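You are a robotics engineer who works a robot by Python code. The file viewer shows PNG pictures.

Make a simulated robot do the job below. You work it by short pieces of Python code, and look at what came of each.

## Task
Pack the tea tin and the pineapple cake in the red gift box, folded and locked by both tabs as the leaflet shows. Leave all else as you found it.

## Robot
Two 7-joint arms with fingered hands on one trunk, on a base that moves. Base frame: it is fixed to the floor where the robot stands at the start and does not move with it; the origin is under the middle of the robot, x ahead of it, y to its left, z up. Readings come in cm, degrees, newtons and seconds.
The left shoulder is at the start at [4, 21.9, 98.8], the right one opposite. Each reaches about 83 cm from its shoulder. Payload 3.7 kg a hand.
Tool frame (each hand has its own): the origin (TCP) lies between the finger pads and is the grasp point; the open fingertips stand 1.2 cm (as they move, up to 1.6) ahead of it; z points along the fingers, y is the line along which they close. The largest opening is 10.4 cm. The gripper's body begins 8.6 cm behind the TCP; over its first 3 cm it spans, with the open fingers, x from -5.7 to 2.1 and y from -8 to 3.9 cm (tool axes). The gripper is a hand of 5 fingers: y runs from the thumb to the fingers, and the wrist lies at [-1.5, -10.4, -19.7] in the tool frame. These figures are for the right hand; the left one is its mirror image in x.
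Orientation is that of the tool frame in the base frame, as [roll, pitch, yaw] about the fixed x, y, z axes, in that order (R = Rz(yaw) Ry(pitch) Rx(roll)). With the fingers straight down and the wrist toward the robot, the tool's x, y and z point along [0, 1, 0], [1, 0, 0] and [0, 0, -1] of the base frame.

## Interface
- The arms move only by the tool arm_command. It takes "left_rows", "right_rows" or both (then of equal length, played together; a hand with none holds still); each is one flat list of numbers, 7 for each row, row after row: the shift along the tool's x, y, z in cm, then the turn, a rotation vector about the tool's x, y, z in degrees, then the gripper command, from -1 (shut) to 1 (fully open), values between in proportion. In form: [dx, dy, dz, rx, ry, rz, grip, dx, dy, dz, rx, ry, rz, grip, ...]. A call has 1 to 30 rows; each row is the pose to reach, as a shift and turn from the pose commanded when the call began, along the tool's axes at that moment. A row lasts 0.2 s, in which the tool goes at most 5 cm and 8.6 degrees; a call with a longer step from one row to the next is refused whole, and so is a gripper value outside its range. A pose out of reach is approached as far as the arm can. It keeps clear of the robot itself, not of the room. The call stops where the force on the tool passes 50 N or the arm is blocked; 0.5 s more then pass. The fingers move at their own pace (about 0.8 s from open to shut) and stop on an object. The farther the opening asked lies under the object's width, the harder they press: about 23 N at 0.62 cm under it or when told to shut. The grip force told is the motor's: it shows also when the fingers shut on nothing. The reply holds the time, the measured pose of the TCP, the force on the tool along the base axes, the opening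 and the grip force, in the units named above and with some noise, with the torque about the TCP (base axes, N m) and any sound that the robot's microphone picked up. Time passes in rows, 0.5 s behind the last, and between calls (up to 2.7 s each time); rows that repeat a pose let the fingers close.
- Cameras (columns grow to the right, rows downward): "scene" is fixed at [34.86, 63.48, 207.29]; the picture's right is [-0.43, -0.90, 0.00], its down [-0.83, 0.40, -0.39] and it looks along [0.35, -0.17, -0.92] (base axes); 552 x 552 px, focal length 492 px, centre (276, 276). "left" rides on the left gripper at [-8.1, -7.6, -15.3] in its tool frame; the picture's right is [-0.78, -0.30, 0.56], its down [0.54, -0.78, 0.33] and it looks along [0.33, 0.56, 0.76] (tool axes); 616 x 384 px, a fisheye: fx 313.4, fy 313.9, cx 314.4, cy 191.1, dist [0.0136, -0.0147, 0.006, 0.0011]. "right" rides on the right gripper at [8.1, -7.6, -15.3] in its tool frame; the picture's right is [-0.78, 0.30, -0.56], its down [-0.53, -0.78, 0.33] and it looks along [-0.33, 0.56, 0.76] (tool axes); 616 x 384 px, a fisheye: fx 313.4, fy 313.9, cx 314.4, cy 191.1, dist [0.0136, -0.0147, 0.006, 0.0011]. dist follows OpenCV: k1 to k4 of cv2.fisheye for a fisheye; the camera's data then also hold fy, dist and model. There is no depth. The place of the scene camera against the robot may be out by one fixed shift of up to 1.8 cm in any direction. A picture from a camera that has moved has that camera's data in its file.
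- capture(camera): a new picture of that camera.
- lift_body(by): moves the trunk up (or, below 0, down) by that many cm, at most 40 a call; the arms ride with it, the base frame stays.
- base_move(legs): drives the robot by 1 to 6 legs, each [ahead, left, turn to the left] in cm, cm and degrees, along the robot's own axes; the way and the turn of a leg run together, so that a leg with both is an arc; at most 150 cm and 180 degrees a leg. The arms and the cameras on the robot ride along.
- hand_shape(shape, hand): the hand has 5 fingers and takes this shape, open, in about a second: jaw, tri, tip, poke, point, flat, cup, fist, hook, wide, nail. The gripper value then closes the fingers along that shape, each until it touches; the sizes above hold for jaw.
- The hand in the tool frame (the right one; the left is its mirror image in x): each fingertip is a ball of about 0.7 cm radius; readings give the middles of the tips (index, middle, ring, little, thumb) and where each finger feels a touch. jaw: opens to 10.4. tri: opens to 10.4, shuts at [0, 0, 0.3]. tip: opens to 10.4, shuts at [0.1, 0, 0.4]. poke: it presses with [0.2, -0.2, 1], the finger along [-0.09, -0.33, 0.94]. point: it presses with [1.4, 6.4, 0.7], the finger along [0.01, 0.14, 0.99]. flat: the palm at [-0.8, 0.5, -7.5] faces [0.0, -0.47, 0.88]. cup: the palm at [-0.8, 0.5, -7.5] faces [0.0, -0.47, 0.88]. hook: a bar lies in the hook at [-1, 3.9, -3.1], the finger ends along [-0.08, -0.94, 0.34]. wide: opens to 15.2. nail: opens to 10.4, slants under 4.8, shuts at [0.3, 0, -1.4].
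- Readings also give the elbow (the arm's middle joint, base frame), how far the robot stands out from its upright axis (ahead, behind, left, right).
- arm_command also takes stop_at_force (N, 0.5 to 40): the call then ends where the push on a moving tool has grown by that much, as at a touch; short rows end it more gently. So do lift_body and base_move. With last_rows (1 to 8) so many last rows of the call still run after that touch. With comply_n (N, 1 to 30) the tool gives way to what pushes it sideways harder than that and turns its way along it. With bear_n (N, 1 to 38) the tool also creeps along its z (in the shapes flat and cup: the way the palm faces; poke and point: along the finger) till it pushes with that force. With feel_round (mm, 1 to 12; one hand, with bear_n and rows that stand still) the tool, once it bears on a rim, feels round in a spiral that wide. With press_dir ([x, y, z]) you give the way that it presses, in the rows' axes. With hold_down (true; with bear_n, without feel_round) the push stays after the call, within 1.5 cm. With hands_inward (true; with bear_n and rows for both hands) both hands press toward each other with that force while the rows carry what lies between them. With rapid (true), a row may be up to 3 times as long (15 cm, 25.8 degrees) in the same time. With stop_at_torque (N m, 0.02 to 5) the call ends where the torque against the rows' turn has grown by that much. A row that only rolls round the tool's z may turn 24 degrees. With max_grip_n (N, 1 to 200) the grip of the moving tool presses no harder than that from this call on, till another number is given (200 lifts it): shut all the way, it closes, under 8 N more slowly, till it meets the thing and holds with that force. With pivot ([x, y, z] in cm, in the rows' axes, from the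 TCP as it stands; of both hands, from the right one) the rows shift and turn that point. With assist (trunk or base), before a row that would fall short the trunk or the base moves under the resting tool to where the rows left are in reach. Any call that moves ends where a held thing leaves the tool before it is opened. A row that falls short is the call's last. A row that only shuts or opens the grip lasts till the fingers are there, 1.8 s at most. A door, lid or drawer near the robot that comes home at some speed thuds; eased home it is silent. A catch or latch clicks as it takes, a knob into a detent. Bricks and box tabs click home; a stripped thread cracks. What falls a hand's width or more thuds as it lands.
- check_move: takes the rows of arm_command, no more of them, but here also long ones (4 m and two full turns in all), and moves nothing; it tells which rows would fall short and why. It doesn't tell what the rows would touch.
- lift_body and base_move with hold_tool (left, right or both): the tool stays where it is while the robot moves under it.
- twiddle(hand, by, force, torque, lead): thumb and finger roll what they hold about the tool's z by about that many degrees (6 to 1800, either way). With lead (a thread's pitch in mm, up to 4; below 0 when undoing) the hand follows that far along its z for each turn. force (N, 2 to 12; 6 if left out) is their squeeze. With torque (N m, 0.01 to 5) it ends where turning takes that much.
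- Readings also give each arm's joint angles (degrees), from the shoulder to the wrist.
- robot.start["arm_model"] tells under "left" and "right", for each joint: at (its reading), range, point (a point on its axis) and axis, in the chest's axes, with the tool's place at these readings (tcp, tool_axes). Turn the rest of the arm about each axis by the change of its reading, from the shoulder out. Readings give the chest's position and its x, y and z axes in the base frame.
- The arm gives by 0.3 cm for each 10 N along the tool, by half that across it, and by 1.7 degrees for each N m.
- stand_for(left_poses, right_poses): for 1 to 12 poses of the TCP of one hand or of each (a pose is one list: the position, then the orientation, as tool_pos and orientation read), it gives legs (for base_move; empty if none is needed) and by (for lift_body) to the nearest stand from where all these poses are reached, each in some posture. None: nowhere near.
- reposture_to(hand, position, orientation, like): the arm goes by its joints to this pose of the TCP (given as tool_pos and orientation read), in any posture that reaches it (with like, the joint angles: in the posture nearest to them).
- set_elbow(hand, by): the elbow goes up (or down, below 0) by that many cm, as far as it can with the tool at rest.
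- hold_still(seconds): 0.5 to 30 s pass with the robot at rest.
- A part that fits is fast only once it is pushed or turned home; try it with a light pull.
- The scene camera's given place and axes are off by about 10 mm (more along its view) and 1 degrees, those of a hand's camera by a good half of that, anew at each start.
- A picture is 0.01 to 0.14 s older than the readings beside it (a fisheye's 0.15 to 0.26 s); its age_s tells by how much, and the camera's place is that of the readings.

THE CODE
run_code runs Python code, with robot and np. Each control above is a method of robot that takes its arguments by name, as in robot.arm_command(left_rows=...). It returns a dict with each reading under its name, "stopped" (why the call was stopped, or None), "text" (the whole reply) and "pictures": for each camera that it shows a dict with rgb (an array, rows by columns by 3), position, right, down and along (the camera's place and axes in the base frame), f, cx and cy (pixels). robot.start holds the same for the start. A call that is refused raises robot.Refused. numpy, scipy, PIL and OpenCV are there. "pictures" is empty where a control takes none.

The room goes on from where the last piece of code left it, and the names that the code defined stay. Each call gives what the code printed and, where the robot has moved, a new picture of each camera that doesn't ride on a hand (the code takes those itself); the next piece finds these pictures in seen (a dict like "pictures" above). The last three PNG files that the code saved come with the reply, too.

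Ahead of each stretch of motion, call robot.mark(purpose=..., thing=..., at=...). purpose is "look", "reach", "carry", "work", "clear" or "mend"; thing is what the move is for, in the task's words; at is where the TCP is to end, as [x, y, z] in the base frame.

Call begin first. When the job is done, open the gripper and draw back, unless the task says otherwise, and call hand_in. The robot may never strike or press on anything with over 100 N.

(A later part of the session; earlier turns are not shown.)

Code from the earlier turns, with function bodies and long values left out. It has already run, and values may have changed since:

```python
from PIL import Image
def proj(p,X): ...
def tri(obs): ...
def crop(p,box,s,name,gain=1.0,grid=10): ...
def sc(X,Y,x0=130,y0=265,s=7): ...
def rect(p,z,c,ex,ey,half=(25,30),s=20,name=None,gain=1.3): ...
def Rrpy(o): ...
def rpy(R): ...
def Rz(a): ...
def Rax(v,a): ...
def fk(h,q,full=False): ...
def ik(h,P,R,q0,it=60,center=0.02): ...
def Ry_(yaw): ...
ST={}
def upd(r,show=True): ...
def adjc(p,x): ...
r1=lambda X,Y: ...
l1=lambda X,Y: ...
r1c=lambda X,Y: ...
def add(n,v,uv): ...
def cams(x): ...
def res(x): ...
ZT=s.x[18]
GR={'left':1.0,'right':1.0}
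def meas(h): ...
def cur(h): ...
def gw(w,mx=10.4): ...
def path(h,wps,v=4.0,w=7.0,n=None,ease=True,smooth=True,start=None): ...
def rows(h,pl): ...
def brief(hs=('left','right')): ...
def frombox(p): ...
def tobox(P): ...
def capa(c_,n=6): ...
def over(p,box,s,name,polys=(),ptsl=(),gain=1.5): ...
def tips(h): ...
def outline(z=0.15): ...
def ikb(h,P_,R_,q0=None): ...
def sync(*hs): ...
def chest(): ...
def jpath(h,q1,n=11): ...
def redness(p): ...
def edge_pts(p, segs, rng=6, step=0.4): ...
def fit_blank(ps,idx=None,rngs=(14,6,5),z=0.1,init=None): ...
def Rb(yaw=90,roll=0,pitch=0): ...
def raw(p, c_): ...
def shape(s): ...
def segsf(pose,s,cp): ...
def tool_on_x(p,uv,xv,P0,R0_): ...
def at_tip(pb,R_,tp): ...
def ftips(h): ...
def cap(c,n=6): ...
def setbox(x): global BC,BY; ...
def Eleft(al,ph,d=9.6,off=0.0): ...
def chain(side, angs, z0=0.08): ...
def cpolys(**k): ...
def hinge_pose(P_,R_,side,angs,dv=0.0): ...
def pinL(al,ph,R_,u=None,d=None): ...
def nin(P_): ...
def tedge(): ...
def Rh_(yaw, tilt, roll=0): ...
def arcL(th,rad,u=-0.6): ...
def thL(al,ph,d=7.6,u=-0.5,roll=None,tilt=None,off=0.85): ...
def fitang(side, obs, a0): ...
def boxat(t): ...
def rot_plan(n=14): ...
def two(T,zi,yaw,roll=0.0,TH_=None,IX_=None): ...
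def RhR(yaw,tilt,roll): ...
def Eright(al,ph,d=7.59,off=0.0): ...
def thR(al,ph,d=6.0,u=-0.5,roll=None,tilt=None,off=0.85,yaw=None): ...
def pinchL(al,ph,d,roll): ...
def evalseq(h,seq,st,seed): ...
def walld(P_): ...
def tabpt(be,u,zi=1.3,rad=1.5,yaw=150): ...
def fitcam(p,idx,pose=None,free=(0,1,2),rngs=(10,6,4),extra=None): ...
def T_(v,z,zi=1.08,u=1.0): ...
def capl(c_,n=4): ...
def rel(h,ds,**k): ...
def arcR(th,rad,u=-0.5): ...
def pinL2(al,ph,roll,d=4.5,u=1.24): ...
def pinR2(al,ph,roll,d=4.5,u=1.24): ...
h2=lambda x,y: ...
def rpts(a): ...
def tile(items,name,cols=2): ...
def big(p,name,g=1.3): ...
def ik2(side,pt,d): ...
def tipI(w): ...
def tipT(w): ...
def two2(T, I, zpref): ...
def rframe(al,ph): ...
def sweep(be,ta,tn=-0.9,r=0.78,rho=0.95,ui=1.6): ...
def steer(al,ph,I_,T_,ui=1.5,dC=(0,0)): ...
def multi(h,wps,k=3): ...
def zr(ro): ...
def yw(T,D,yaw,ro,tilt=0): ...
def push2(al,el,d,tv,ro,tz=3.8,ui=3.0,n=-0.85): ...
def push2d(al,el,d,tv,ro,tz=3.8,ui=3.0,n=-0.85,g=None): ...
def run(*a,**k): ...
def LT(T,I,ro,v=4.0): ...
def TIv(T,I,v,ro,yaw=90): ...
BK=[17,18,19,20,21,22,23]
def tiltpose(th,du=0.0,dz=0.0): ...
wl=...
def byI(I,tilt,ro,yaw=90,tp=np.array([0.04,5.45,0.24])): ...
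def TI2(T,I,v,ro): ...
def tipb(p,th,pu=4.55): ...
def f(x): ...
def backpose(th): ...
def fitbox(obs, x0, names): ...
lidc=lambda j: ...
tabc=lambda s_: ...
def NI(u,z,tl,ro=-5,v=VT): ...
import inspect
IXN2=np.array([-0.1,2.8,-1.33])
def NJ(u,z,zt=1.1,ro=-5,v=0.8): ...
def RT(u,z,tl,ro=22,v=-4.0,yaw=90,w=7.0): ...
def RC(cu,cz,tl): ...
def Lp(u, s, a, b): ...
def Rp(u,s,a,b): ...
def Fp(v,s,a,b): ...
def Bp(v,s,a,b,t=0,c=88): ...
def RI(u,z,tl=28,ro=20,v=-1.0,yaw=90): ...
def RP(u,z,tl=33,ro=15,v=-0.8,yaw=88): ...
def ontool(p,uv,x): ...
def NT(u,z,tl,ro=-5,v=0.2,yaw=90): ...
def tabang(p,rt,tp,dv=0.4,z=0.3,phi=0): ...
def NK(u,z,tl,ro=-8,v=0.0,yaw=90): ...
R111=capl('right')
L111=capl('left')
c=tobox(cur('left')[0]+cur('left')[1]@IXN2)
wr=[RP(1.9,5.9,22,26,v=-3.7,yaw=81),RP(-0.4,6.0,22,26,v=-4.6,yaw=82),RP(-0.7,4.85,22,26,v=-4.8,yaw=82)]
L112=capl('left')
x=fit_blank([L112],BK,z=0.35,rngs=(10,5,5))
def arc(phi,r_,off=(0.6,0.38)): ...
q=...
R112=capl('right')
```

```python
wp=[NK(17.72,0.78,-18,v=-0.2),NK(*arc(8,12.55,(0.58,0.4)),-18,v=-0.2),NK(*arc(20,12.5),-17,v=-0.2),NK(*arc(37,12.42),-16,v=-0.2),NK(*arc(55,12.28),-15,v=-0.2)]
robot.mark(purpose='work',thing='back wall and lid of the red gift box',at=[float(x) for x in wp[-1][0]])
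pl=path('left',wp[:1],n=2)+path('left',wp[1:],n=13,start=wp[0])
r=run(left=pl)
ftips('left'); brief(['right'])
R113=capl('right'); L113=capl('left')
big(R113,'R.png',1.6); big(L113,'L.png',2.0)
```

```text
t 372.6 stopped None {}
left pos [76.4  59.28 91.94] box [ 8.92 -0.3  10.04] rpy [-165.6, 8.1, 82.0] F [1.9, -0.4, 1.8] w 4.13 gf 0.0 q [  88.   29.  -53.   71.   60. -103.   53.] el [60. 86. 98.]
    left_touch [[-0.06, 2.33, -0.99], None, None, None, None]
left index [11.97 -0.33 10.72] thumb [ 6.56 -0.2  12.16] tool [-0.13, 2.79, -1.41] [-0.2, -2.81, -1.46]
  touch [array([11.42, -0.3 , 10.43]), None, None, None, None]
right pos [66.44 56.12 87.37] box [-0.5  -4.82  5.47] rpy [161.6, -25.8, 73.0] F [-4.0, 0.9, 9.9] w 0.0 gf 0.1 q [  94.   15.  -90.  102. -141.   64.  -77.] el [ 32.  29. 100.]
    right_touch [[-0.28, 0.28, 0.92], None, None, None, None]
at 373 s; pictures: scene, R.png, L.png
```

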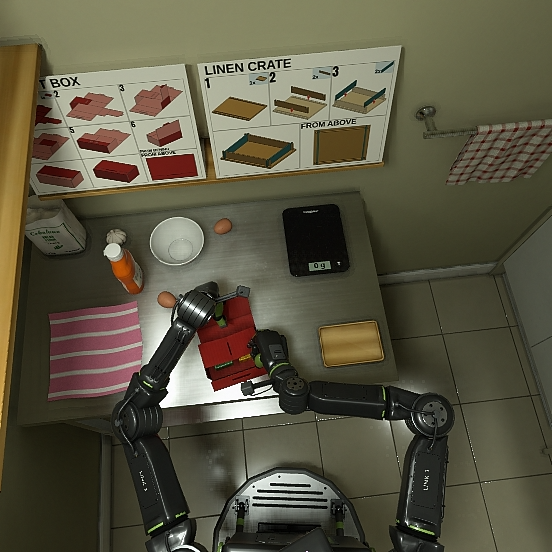

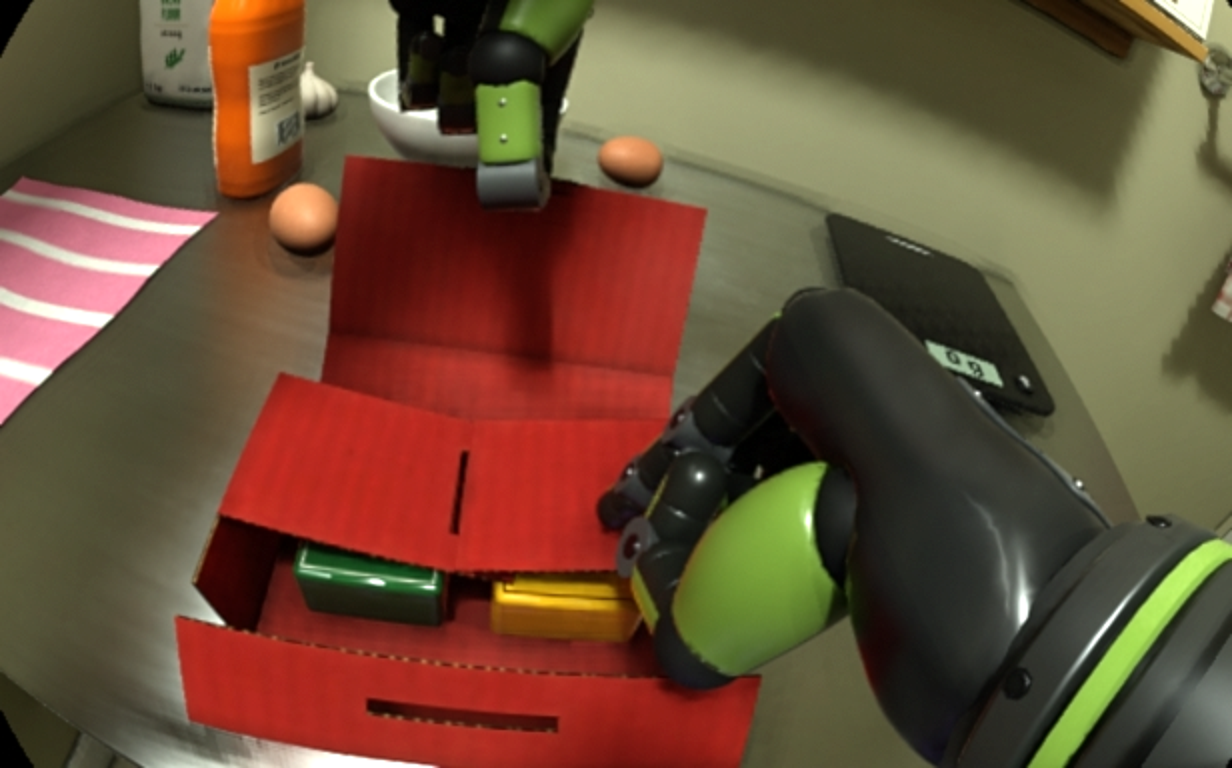

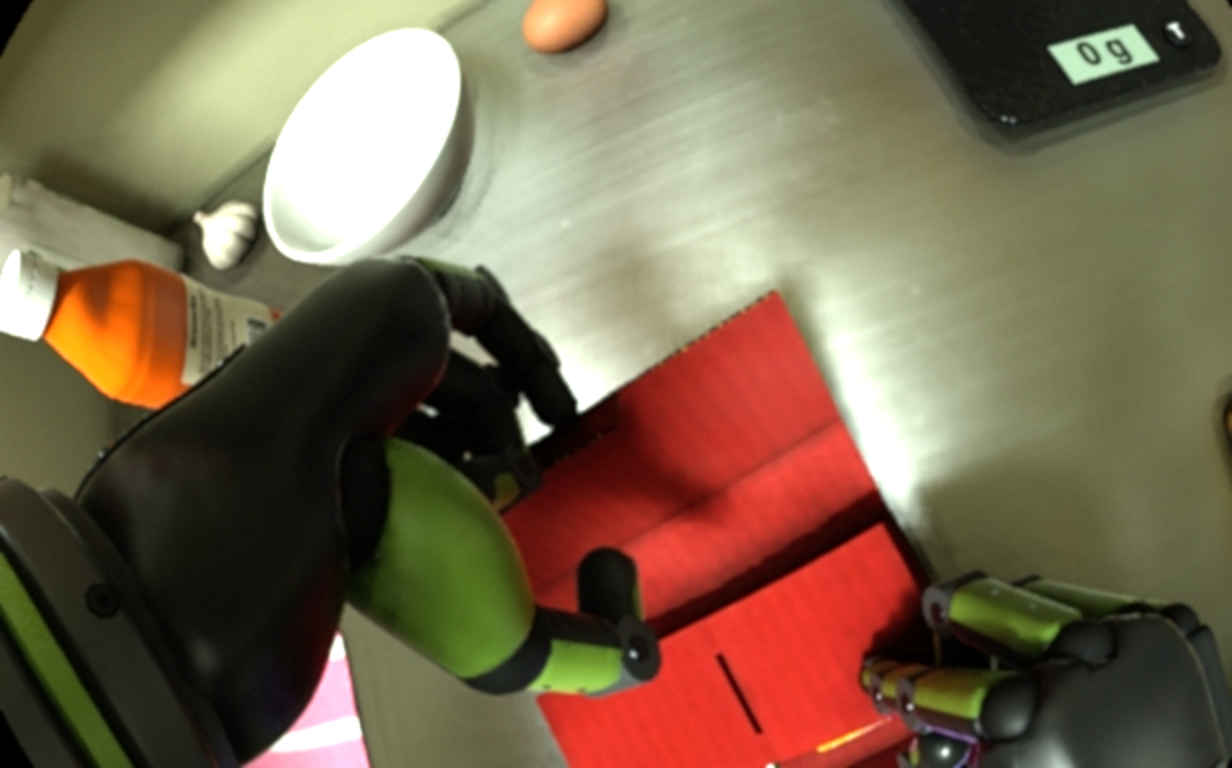

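```python
wp=[NK(9.25,11.8,-11,v=-0.2),NK(6.2,11.85,-7,v=-0.2),NK(3.0,11.55,-3,v=-0.2)]
pl=path('left',wp,n=11)
run(left=pl,check=True)
robot.mark(purpose='work',thing='back wall and lid of the red gift box',at=[float(x) for x in wp[-1][0]])
r=run(left=pl)
ftips('left'); brief(['right'])
R114=capl('right'); L114=capl('left')
big(R114,'R.png',1.6); big(L114,'L.png',2.0)
```

```text
CHECK 11 every row is in reach
left fingertips at the last pose, as now bent (base frame): [[70.3, 60.3, 93.3], [67.5, 62.1, 96.5], [67.5, 63.9, 97.1], [67.6, 65.1, 97.7], [64.8, 61.0, 93.6]]
t 375.3 stopped None {}
left pos [67.6 60.8 92.2] box [-0.01 -0.02 10.3 ] rpy [-177.3, 8.1, 82.0] F [0.0, 0.2, 0.8] w 4.06 gf 0.0 q [  91.   40.  -63.  106.   63. -104.   78.] el [59. 92. 99.]
    left_touch [[0.27, 2.27, -0.7], None, None, None, None]
left index [ 2.79  0.04 11.45] thumb [-2.74  0.   11.9 ] tool [-0.1, 2.74, -1.28] [-0.2, -2.81, -1.46]
  touch [array([ 2.29,  0.33, 10.85]), None, None, None, None]
right pos [66.55 56.17 87.32] box [-0.4  -4.75  5.42] rpy [161.6, -25.9, 73.1] F [-1.4, 1.9, 8.8] w 0.0 gf 0.0 q [  94.   15.  -90.  102. -141.   64.  -77.] el [ 32.  29. 100.]
    right_touch [[-0.44, 0.78, 1.08], None, None, None, None]
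at 375 s; pictures: scene, R.png, L.png
```

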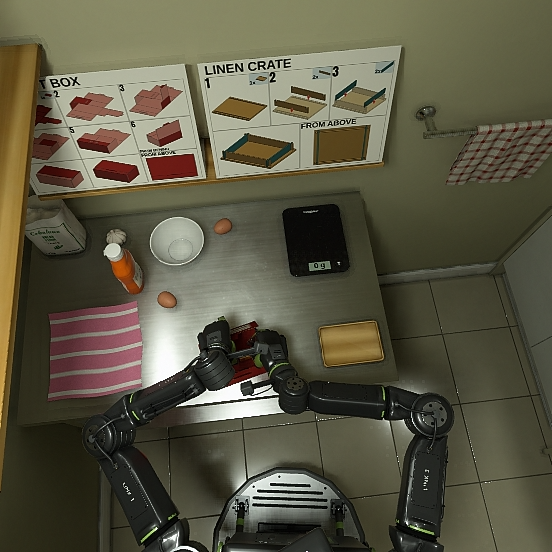

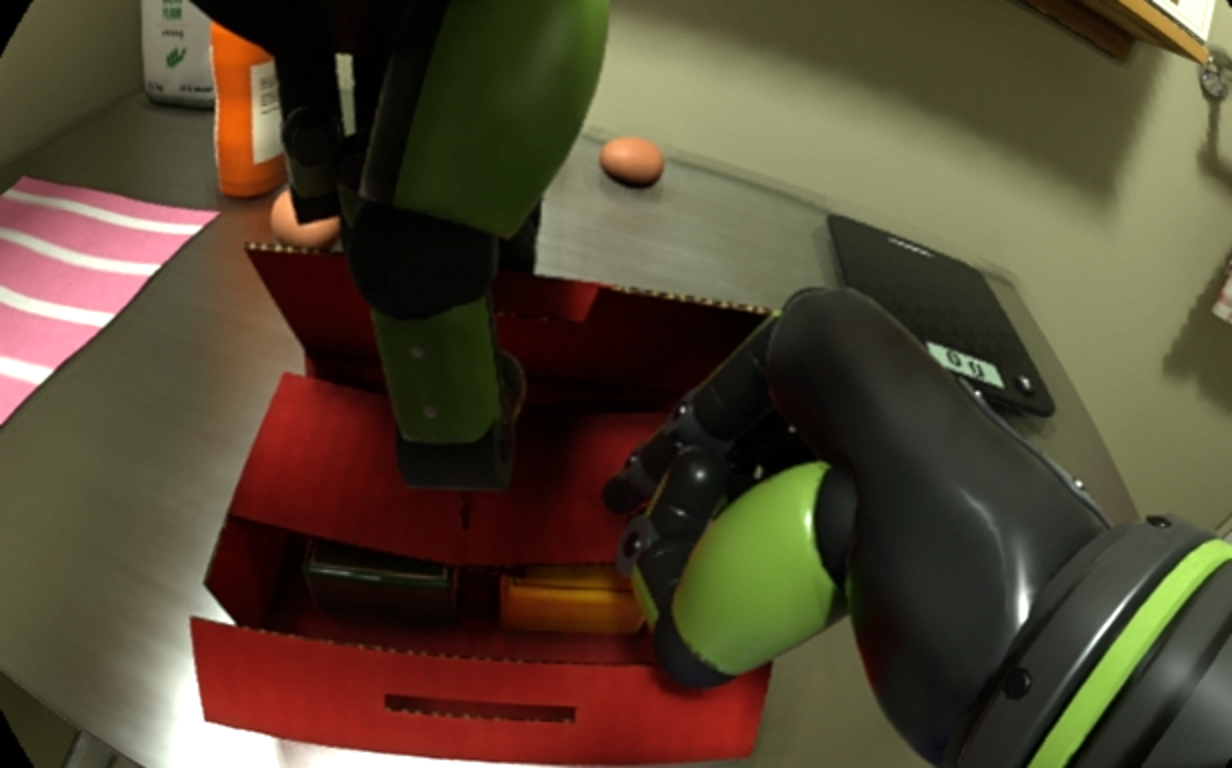

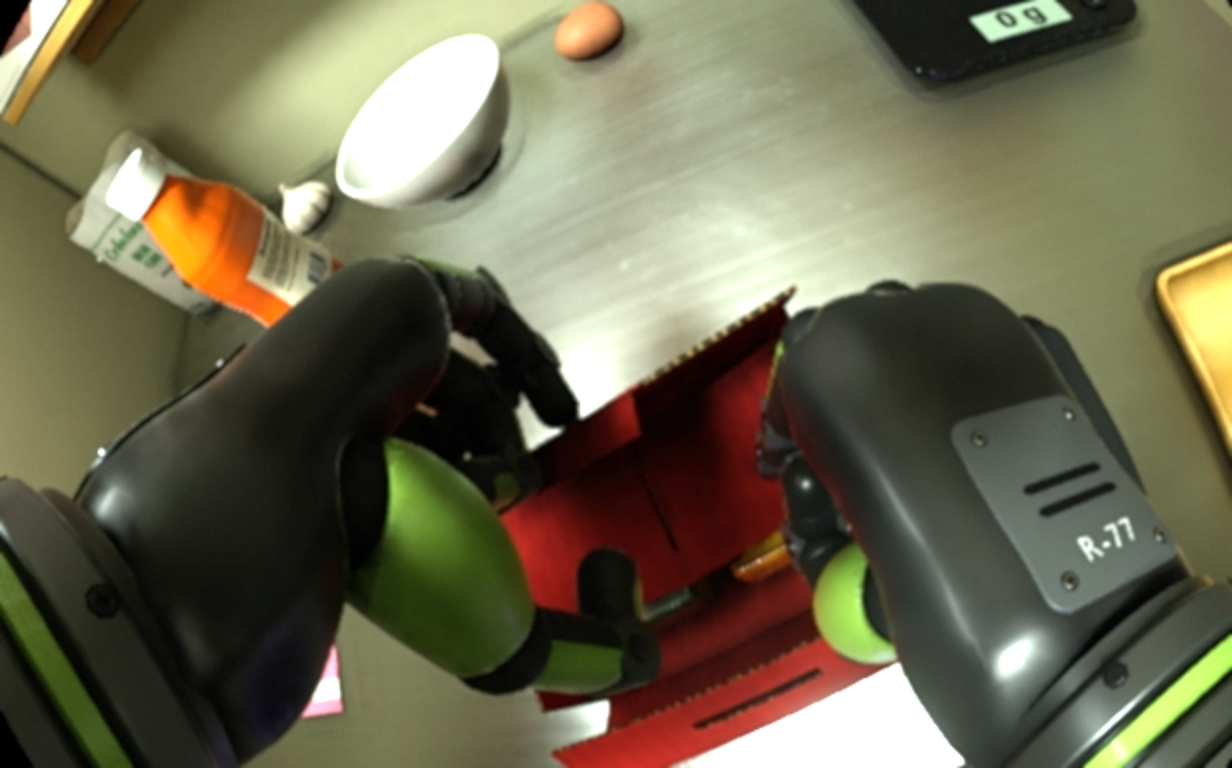

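```python
obs=[(R114,lambda d:Lp(-1.97,0,d['aL'],105.6),h2(229,514)),(R114,lambda d:Lp(4.45,0,d['aL'],105.6),h2(285,373)),(R114,lambda d:Lp(-4.45,0,d['aL'],105.6),h2(204,582)),
(R114,lambda d:Bp(7.56,7.35,d['a'],d['b']),h2(245,245)),(R114,lambda d:Bp(7.56,0,d['a'],d['b']),h2(305,349)),(L114,lambda d:Bp(-7.56,7.35,d['a'],d['b']),h2(794,287)),
(R114,lambda d:Bp(-2.19,7.35,d['a'],d['b']),h2(600,286)),(L114,lambda d:Bp(-2.19,7.35,d['a'],d['b']),h2(633,390)),(R114,lambda d:Bp(-1.79,7.35,d['a'],d['b'],1.24,d['c']),h2(585,321)),(L114,lambda d:Bp(-1.79,7.35,d['a'],d['b'],1.24,d['c']),h2(640,434)),
(R114,lambda d:Fp(7.56,0,d['fa'],d['fb']),h2(205,719)),(R114,lambda d:Fp(7.56,3.18,d['fa'],d['fb']),h2(190,617)),(R114,lambda d:Fp(-7.56,3.18,d['fa'],d['fb']),h2(772,663)),(R114,lambda d:Fp(-7.56,0,d['fa'],d['fb']),h2(752,755)),(L114,lambda d:Fp(7.56,3.18,d['fa'],d['fb']),h2(554,751)),(L114,lambda d:Lp(-1.97,0,d['aL'],105.6),h2(542,712))]
xx=fitbox(obs,[82,80,35,90,45,84],['aL','a','b','c','fa','fb'])
setbox(xx[:3]); ftips('left'); ftips('right'); print(Bp(0,7.35,xx[4],xx[5]),Bp(0,0,xx[4],xx[5]))
```

```text
box [67.09 60.58 -5.58] {'aL': np.float64(82.6), 'a': np.float64(81.6), 'b': np.float64(36.9), 'c': np.float64(69.2), 'fa': np.float64(48.6), 'fb': np.float64(83.5)} res [ -1.9   6.8  -1.    5.1  -1.1   8.4  -2.2   3.8  -1.4   2.9   1.6  -4.    0.8   3.7  -2.5  -2.8   0.8   1.9  -2.7  -1.9  -2.2   2.9  -0.4  -0.3   1.5  -0.5
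   1.4   2.7  -5.9  -1.8 -10.1 -26.7]
left index [ 3.28  0.21 11.45] thumb [-2.25  0.41 11.9 ] tool [-0.1, 2.74, -1.28] [-0.2, -2.81, -1.46]
  touch [array([ 2.8 ,  0.52, 10.85]), None, None, None, None]
right index [ 0.45 -4.38  5.28] thumb [-1.87 -5.23  9.08] tool [0.09, 0.44, 0.36] [0.6, -0.3, -4.08]
  touch [array([ 0.94, -4.71,  4.53]), None, None, None, None]
[ 1.8   0.   11.76] [5.32 0.   5.3 ]
at 375 s; pictures: none, as the robot has not moved
```

```python
obs[-1]=(L114,lambda d:Lp(-4.45,0,d['aL'],105.6),h2(542,712))
xx=fitbox(obs,[82,80,35,90,45,84],['aL','a','b','c','fa','fb'])
setbox(xx[:3]); ftips('left'); ftips('right'); print(Bp(0,7.35,xx[4],xx[5]),Bp(0,0,xx[4],xx[5]))
for nm,a,b in [('tip',h2(640,434),h2(585,321)),('root',h2(633,390),h2(600,286))]:
    X,e=tri([(L114,*a),(R114,*b)]); print(nm,tobox(X),e)
tile([(L114,(255,175,345,255),10,3.0),(R114,(240,115,330,195),10,3.0)],'T.png')
over(R114,(80,100,420,384),4,'R.png',cpolys(B=list(xx[4:7]),F=list(xx[7:9]),L=[82,105.6]),[],2.2)
```

```text
box [67.54 60.54 -5.67] {'aL': np.float64(82.0), 'a': np.float64(86.3), 'b': np.float64(32.7), 'c': np.float64(69.0), 'fa': np.float64(44.2), 'fb': np.float64(83.2)} res [-0.3  0.5  0.5  0.8  0.4  1.3 -2.2  3.5 -1.1  2.1  1.9 -3.9  1.   3.6 -2.4 -2.8  1.   1.9 -2.6 -1.7 -0.   1.1  0.1  0.7  0.8  0.7 -0.9  1.2 -5.2 -1.9 -2.5
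 -3.1]
left index [ 2.83  0.22 11.45] thumb [-2.7   0.41 11.9 ] tool [-0.1, 2.74, -1.28] [-0.2, -2.81, -1.46]
  touch [array([ 2.34,  0.53, 10.85]), None, None, None, None]
right index [-0.   -4.38  5.28] thumb [-2.32 -5.22  9.08] tool [0.09, 0.44, 0.36] [0.6, -0.3, -4.08]
  touch [array([ 0.49, -4.71,  4.53]), None, None, None, None]
[ 1.34  0.   11.78] [4.89 0.   5.35]
tip [-0.05 -1.8  11.73] [0.12, 0.12]
root [ 1.03 -2.18 12.07] [0.16, 0.16]
at 375 s; pictures: t.png, T.png, R.png
```

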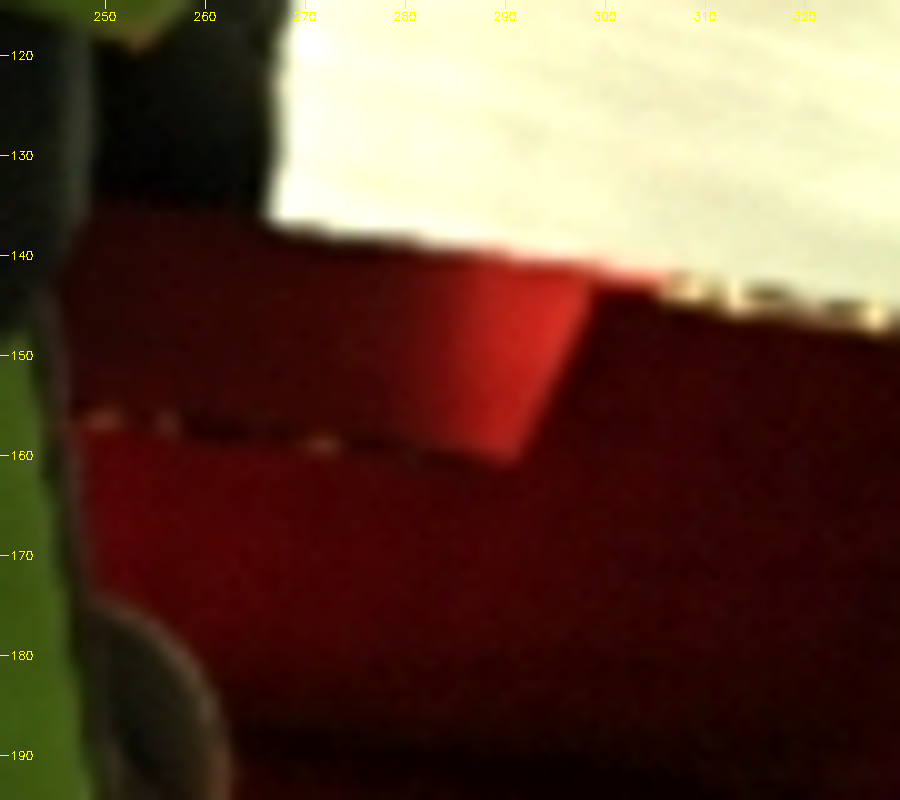

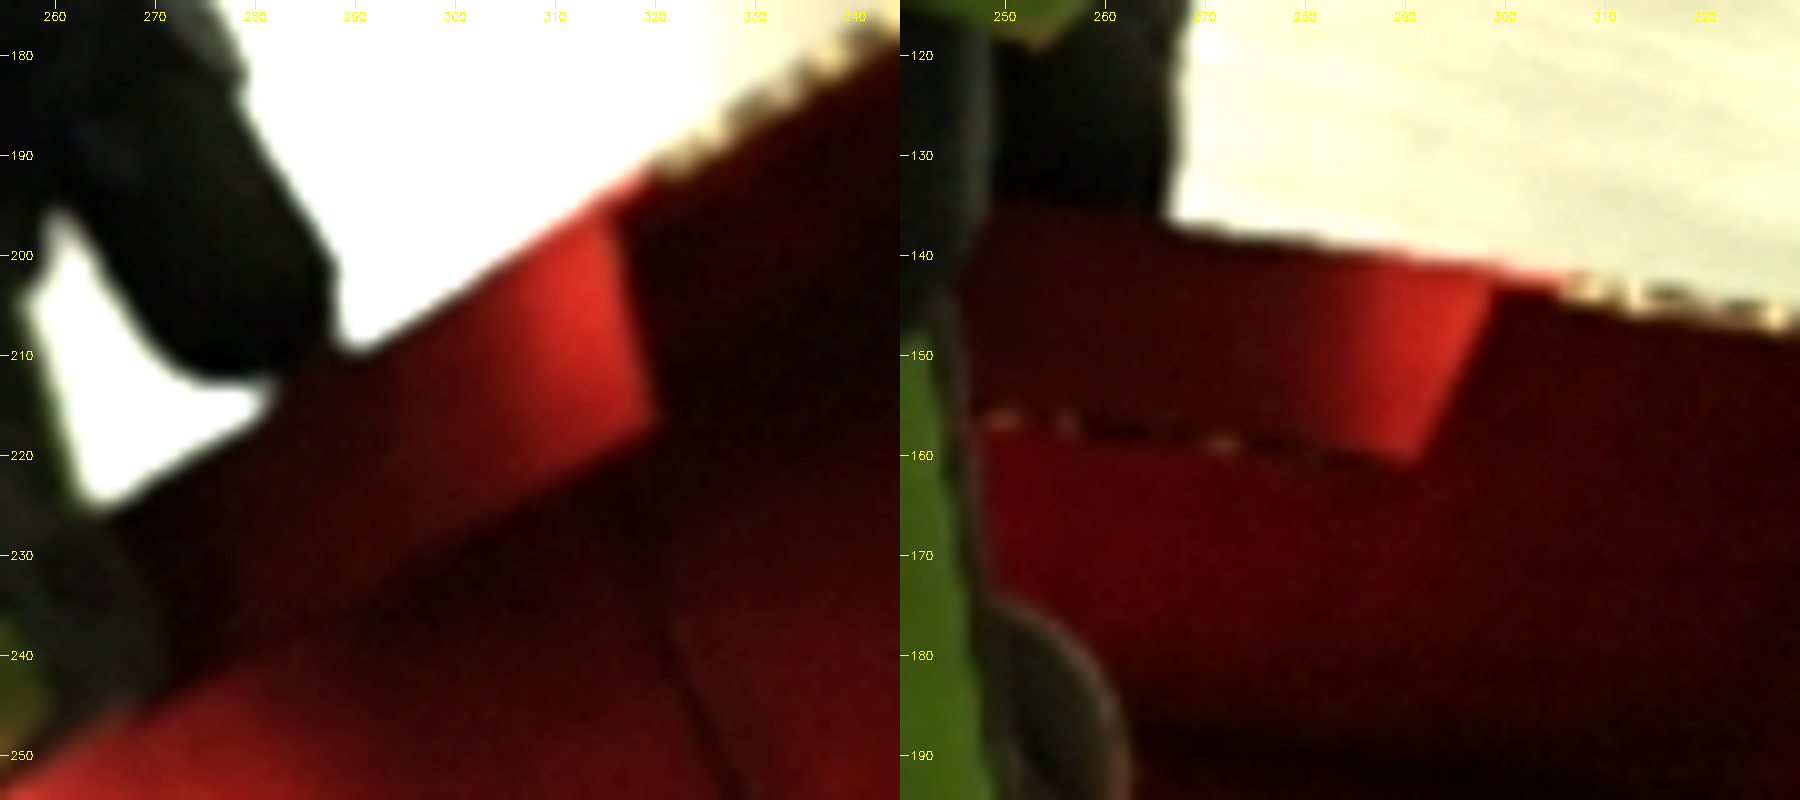

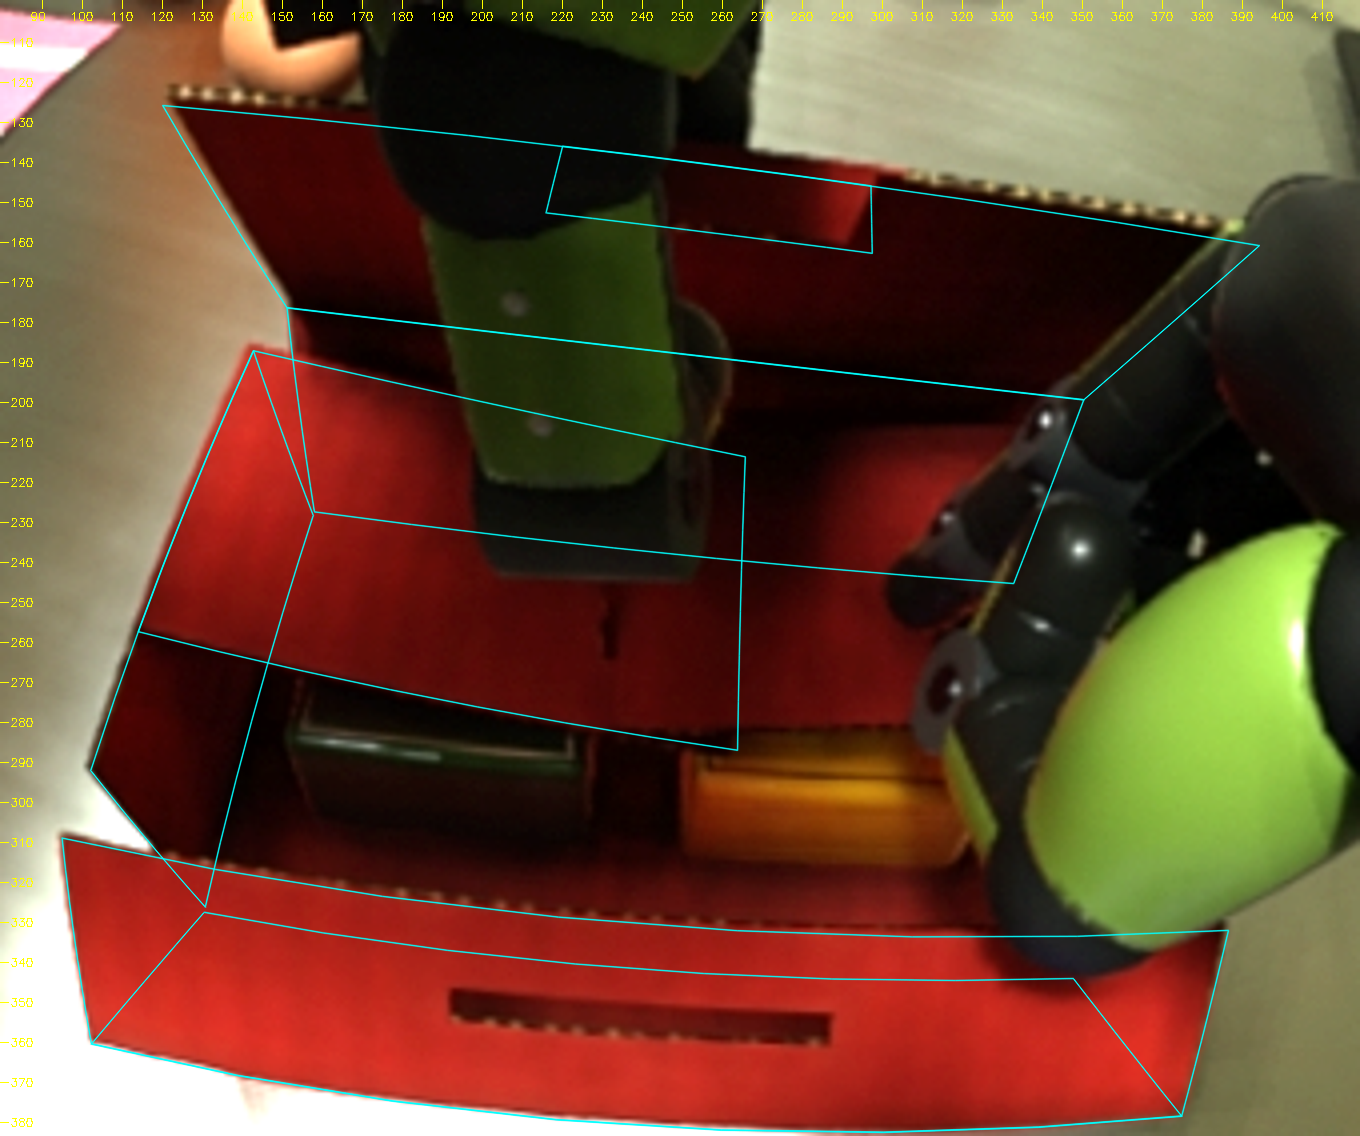

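```python
def LE(u,v,z,ro=-48,tl=3,dy=0): return (frombox([u,v,z]),Rz(dy)@Rh_(90,tl,ro))
q=ST['left_joint angles']
seq=[NK(6.2,11.9,-6,v=-0.2),NK(9.3,11.8,-8,v=-0.2),NK(12.3,10.9,-8,v=-0.2),NK(14.3,10.5,-6,v=0.0),NK(14.0,12.8,-3,-15,v=3.5),LE(6.5,13,11,-35),LE(4.0,15.5,7.0,dy=-10),LE(3.5,6.3,2.4,dy=-10),LE(-1.8,6.3,2.4,dy=-10),LE(-1.8,4.8,2.4),LE(0,5.8,3.0)]
for w in seq:
    o=ikb('left',*w,q); q=o[0]; print(tobox(w[0]),o,round(walld(o[3]),1),'wrist',tobox(w[0]+w[1]@np.array([1.5,-10.4,-19.7])))
print(tobox([88.9,70.6,ZT]),tobox([96,77.5,ZT]))
run(left=path('left',seq,n=30),check=True)
```

```text
[ 3.28 -0.24 10.87] (array([111.,  41., -91.,  95.,  78., -87.,  78.]), np.float64(0.0), 28, array([ 58.,  93., 107.])) 30.4 wrist [-5.01  4.12 31.14]
[ 6.34 -0.23 10.87] (array([110.,  38., -91.,  85.,  80., -85.,  71.]), np.float64(0.0), 30, array([ 58.,  92., 106.])) 31.4 wrist [-1.21  4.17 31.41]
[ 9.34 -0.23  9.97] (array([106.,  36., -89.,  78.,  78., -84.,  66.]), np.float64(0.0), 31, array([ 59.,  91., 105.])) 32.0 wrist [ 1.79  4.17 30.51]
[11.38 -0.04  9.47] (array([104.,  36., -87.,  75.,  74., -83.,  64.]), np.float64(0.0), 32, array([ 59.,  90., 104.])) 32.9 wrist [ 3.09  4.32 29.74]
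[11.13  3.29 11.63] (array([103.,  45., -83.,  84.,  74., -80.,  66.]), np.float64(0.0), 35, array([ 58.,  95., 104.])) 28.6 wrist [ 1.78  9.97 30.77]
[ 6.5 13.  11. ] (array([ 88.,  76., -68., 109.,  76., -61.,  72.]), np.float64(0.0), 35, array([ 51., 110.,  98.])) 16.8 wrist [-4.92 25.2  25.81]
[ 4.  15.5  7. ] (array([ 70.,  88., -64., 109., 103., -38.,  46.]), np.float64(0.0), 35, array([ 46., 114.,  98.])) 14.7 wrist [-4.6  32.47 18.68]
[3.5 6.3 2.4] (array([ 63.,  75., -62., 113.,  74., -36.,  72.]), np.float64(0.0), 31, array([ 50., 110.,  94.])) 17.1 wrist [-5.1  23.27 14.08]
[-1.8  6.3  2.4] (array([ 57.,  80., -57., 125.,  65., -36.,  84.]), np.float64(0.0), 19, array([ 48., 112.,  95.])) 15.9 wrist [-10.4   23.27  14.08]
[-1.8  4.8  2.4] (array([ 49.,  74., -48., 131.,  46., -51., 105.]), np.float64(0.0), 13, array([ 50., 110.,  92.])) 17.1 wrist [-13.22  20.02  14.08]
[-0.   5.8  3. ] (array([ 45.,  73., -42., 127.,  50., -50.,  99.]), np.float64(0.0), 17, array([ 49., 110.,  92.])) 17.4 wrist [-11.42  21.02  14.68]
[20.26 12.13  0.  ] [26.64 19.69  0.  ]
CHECK 30 every row is in reach
left fingertips at the last pose, as now bent (base frame): [[70.7, 67.1, 85.7], [67.7, 70.5, 87.1], [67.5, 72.1, 86.4], [67.5, 73.4, 86.1], [65.2, 67.5, 85.7]]
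at 375 s; pictures: scene
```

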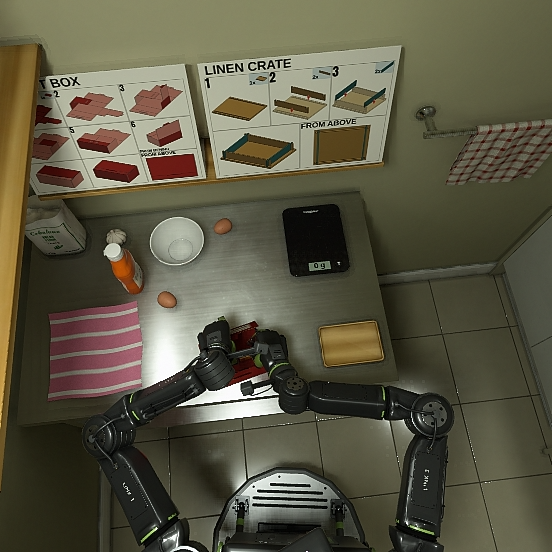

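```python
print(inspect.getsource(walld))
S114=capl('scene')
el=np.array(ST['left_elbow']); print(el,proj(S114,el),np.linalg.norm(el-np.array(S114['position'])))
import itertools
pts=[el]
# wall line at elbow height as modelled
from scipy.optimize import brentq
wl=[np.array([x_,brentq(lambda y:walld([x_,y,95]),50,200),z_]) for z_ in (0,ZT,95) for x_ in (30,50,70,90,110)]
over(S114,(0,200,260,552),3,'S.png',[wl[0:5],wl[5:10],wl[10:15]],pts,1.6)
```

```text
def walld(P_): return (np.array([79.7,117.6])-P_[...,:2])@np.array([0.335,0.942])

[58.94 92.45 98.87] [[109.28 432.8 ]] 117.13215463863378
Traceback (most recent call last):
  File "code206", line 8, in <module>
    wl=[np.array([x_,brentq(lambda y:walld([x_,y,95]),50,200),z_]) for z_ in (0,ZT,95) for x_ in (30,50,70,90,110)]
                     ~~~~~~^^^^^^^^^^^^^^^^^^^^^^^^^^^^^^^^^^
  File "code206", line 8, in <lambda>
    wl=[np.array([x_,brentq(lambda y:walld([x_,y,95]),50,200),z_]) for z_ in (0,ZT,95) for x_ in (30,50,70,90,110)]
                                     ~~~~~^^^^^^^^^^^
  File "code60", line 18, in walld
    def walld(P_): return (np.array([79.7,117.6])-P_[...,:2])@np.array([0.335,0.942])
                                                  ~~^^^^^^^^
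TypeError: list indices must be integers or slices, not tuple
at 375 s; pictures: none, as the robot has not moved
```

```python
wl=[np.array([x_,brentq(lambda y:walld(np.array([x_,y,95])),50,200),z_]) for z_ in (0,ZT,95) for x_ in (30,50,70,90,110)]
over(S114,(0,200,260,552),3,'S.png',[wl[0:5],wl[5:10],wl[10:15]],[el,np.array([50,110,93]),np.array([46,114,98])],1.6)
```

```text
at 375 s; pictures: S.png
```

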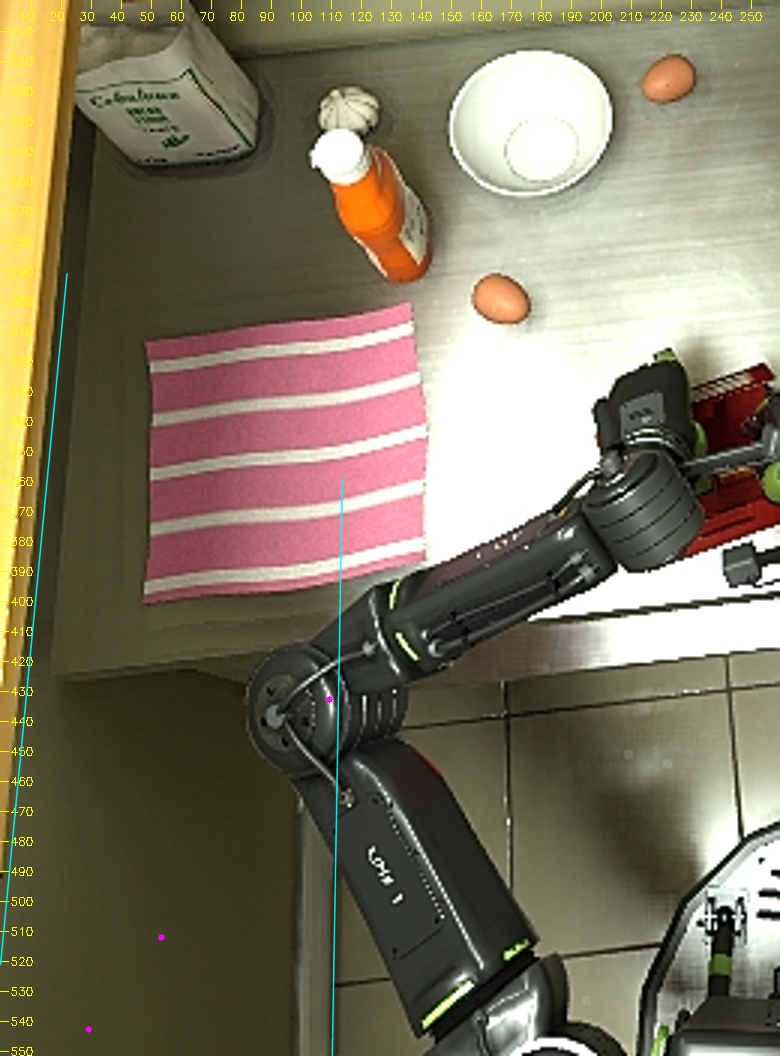

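```python
seq=[NK(6.2,11.9,-6,v=-0.2),NK(9.3,11.8,-8,v=-0.2),NK(12.3,10.9,-8,v=-0.2),NK(14.3,11.0,-6,v=0.2),NK(13.8,13.2,-3,-16,v=4.0),LE(7.5,10.5,12,-32,dy=-4),LE(4.5,12.5,8.0,-45,dy=-8)]
pl=path('left',seq[:3],n=7,ease=False)+path('left',seq[3:],n=13,start=seq[2])
robot.mark(purpose='reach',thing='front and back walls of the red gift box',at=[float(x) for x in seq[-1][0]])
r=run(left=pl)
r=robot.hand_shape(shape='wide',hand='left'); upd(r,False); GR['left']=1.0
print(ST['left_fingertips'],ST['left_width'],ST['left_joint angles'],walld(np.array(ST['left_elbow'])),ST['left_elbow'])
print([tobox(t) for t in tips('left')])
R115=capl('right'); L115=capl('left')
big(R115,'R.png',1.6); big(L115,'L.png',1.6)
```

```text
t 380.2 stopped None {}
left pos [73.21 72.62 89.63] box [ 4.45 12.59  7.73] rpy [175.9, 44.8, 75.4] F [1.2, -0.4, 0.4] w 4.17 gf 0.1 q [ 60.  81. -48. 112.  86. -46.  61.] el [ 48. 112.  96.]
[[-0.64, 8.07, -1.39], [1.1, 7.9, -0.91], [2.82, 7.58, -1.23], [4.73, 7.04, -2.96], [-0.01, -8.31, -1.39]] 14.85 [60.0, 81.1, -48.1, 111.7, 86.2, -45.4, 61.3] 15.64371 [47.99, 112.27, 95.42]
[array([12.44, 12.27,  9.58]), array([12.45, 13.17,  8.  ]), array([12.33, 14.63,  7.  ]), array([12.07, 17.25,  6.85]), array([-3.76, 14.43,  8.3 ])]
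at 381 s; pictures: scene, R.png, L.png
```

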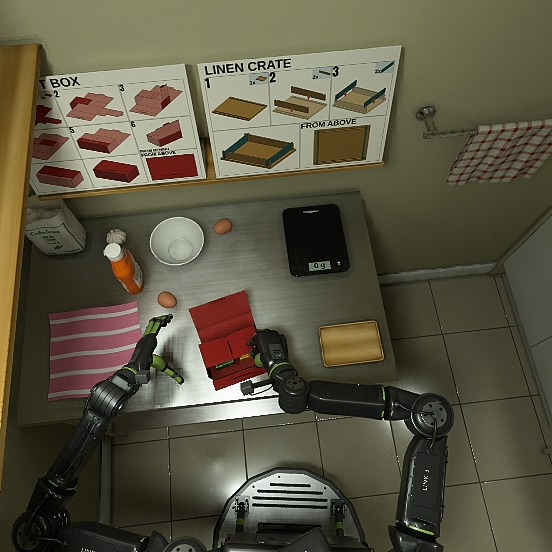

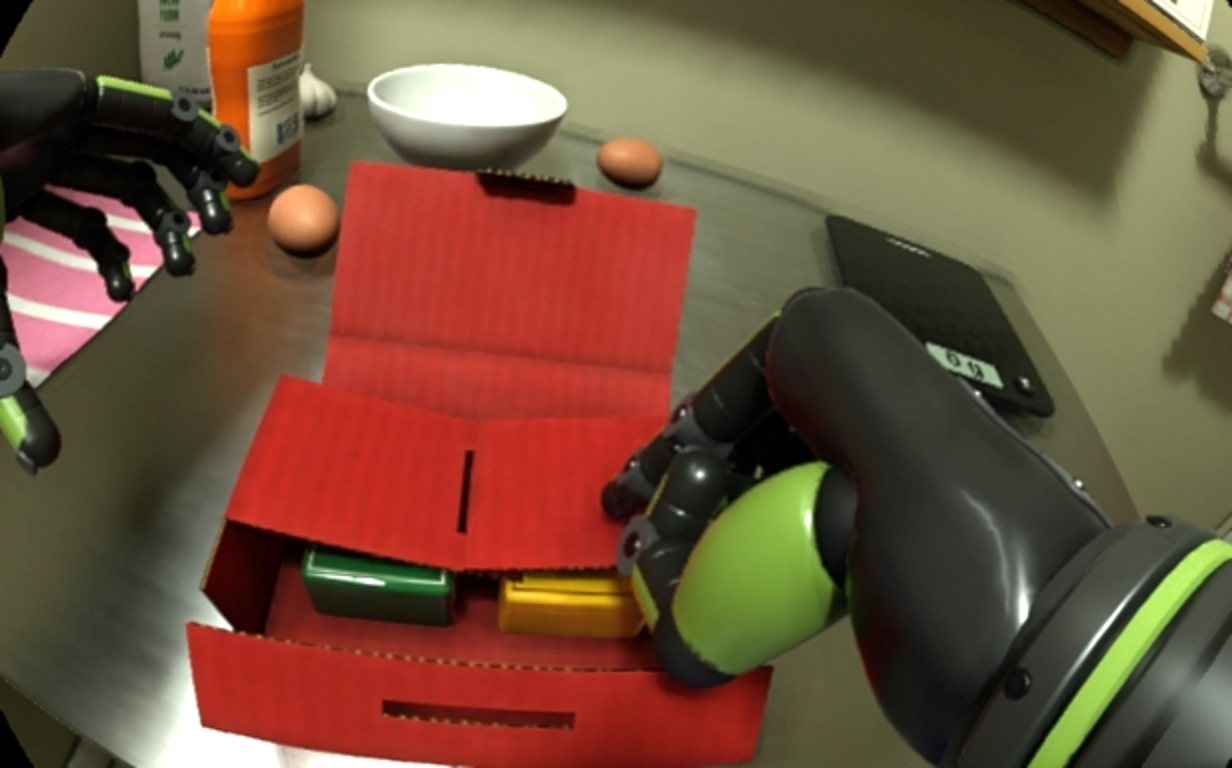

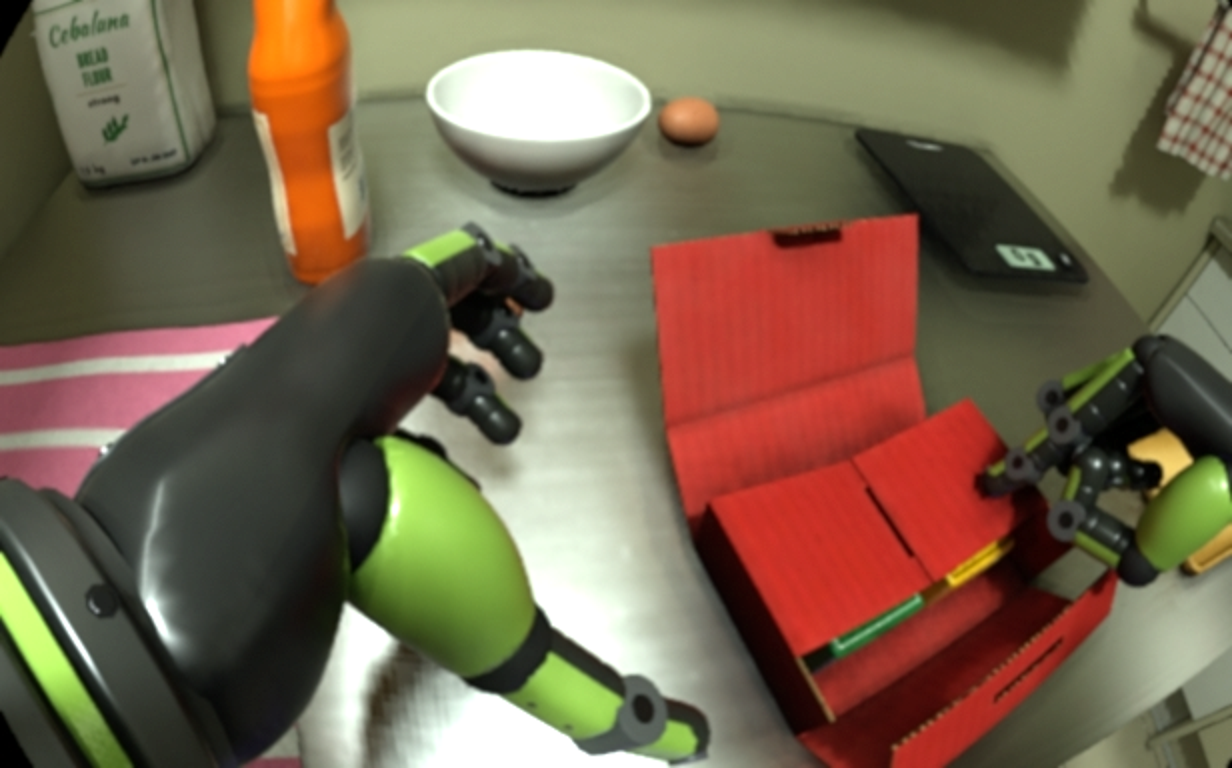

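```python
obs=[(R115,lambda d:Lp(-1.97,0,d['aL'],105.6),h2(227,518)),(R115,lambda d:Lp(4.45,0,d['aL'],105.6),h2(283,376)),(R115,lambda d:Lp(-4.45,0,d['aL'],105.6),h2(201,586)),
(L115,lambda d:Lp(-1.97,0,d['aL'],105.6),h2(797,657)),(L115,lambda d:Lp(4.45,0,d['aL'],105.6),h2(708,500)),(L115,lambda d:Lp(-4.45,0,d['aL'],105.6),h2(833,719)),(L115,lambda d:Rp(4.45,0,180-d['aL'],91),h2(968,398)),
(R115,lambda d:Bp(7.56,7.35,d['a'],d['b']),h2(351,161)),(R115,lambda d:Bp(-7.56,7.35,d['a'],d['b']),h2(695,210)),(R115,lambda d:Bp(7.56,0,d['a'],d['b']),h2(329,336)),
(L115,lambda d:Bp(7.56,7.35,d['a'],d['b']),h2(652,247)),(L115,lambda d:Bp(-7.56,7.35,d['a'],d['b']),h2(917,213)),(L115,lambda d:Bp(7.56,0,d['a'],d['b']),h2(667,430)),(L115,lambda d:Bp(-7.56,0,d['a'],d['b']),h2(915,357)),
(R115,lambda d:Fp(7.56,0,d['fa'],d['fb']),h2(202,724)),(R115,lambda d:Fp(7.56,3.18,d['fa'],d['fb']),h2(187,622)),(R115,lambda d:Fp(-7.56,3.18,d['fa'],d['fb']),h2(773,666)),(L115,lambda d:Fp(7.56,3.18,d['fa'],d['fb']),h2(894,748))]
xx=fitbox(obs,[82,45,15,45,84],['aL','a','b','fa','fb'])
setbox(xx[:3]); print(Bp(0,7.35,xx[4],xx[5]),Bp(0,0,xx[4],xx[5]))
ims=[]
for p,bx in ((L115,(375,100,435,135)),(R115,(230,72,300,112))):
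    over(p,bx,14,'t.png',[],[frombox(Bp(v_,7.35,xx[4],xx[5],1.24,c_)) for c_ in (70,80,90,100) for v_ in (1.79,-1.79)]+[frombox(Bp(v_,7.35,xx[4],xx[5])) for v_ in (2.19,-2.19)],2.0); ims.append(Image.open('t.png').copy())
o=Image.new('RGB',(ims[0].size[0]+ims[1].size[0],560)); o.paste(ims[0],(0,0)); o.paste(ims[1],(ims[0].size[0],0)); o.save('T.png')
P_,R_=meas('left')
for nm,uv,x in [('idx tip',h2(535,293),-0.64),('idx DIP',h2(517,258),-1.3),('idx PIP',h2(482,245),-1.4),('th tip',h2(685,730),0),('th IP',h2(642,708),-0.8),('th MCP',h2(520,650),-0.3)]:
    print(nm,ontool(L115,uv,x))
```

```text
box [67.3  60.5  -5.67] {'aL': np.float64(82.5), 'a': np.float64(39.3), 'b': np.float64(18.8), 'fa': np.float64(45.5), 'fb': np.float64(82.5)} res [-1.5  1.9 -0.6  1.6 -0.4  3.  -0.1 -1.4  0.1 -1.3 -0.  -0.2  0.3 -1.6 -0.5  1.   1.2  0.4 -0.  -0.2 -0.3 -1.7  0.1 -0.6 -0.5 -3.  -0.5 -3.3 -1.2  0.9 -1.3
  0.  -0.3  0.8  0.4 -2.3]
[12.52  0.    9.66] [8.64 0.   3.43]
idx tip [-0.64  6.51 -1.46]
idx DIP [-1.3   6.57 -3.04]
idx PIP [-1.4   5.77 -4.86]
th tip [ 0.   -7.47  0.07]
th IP [-0.8  -6.8  -2.77]
th MCP [-0.3  -5.24 -5.48]
at 381 s; pictures: t.png, T.png
```

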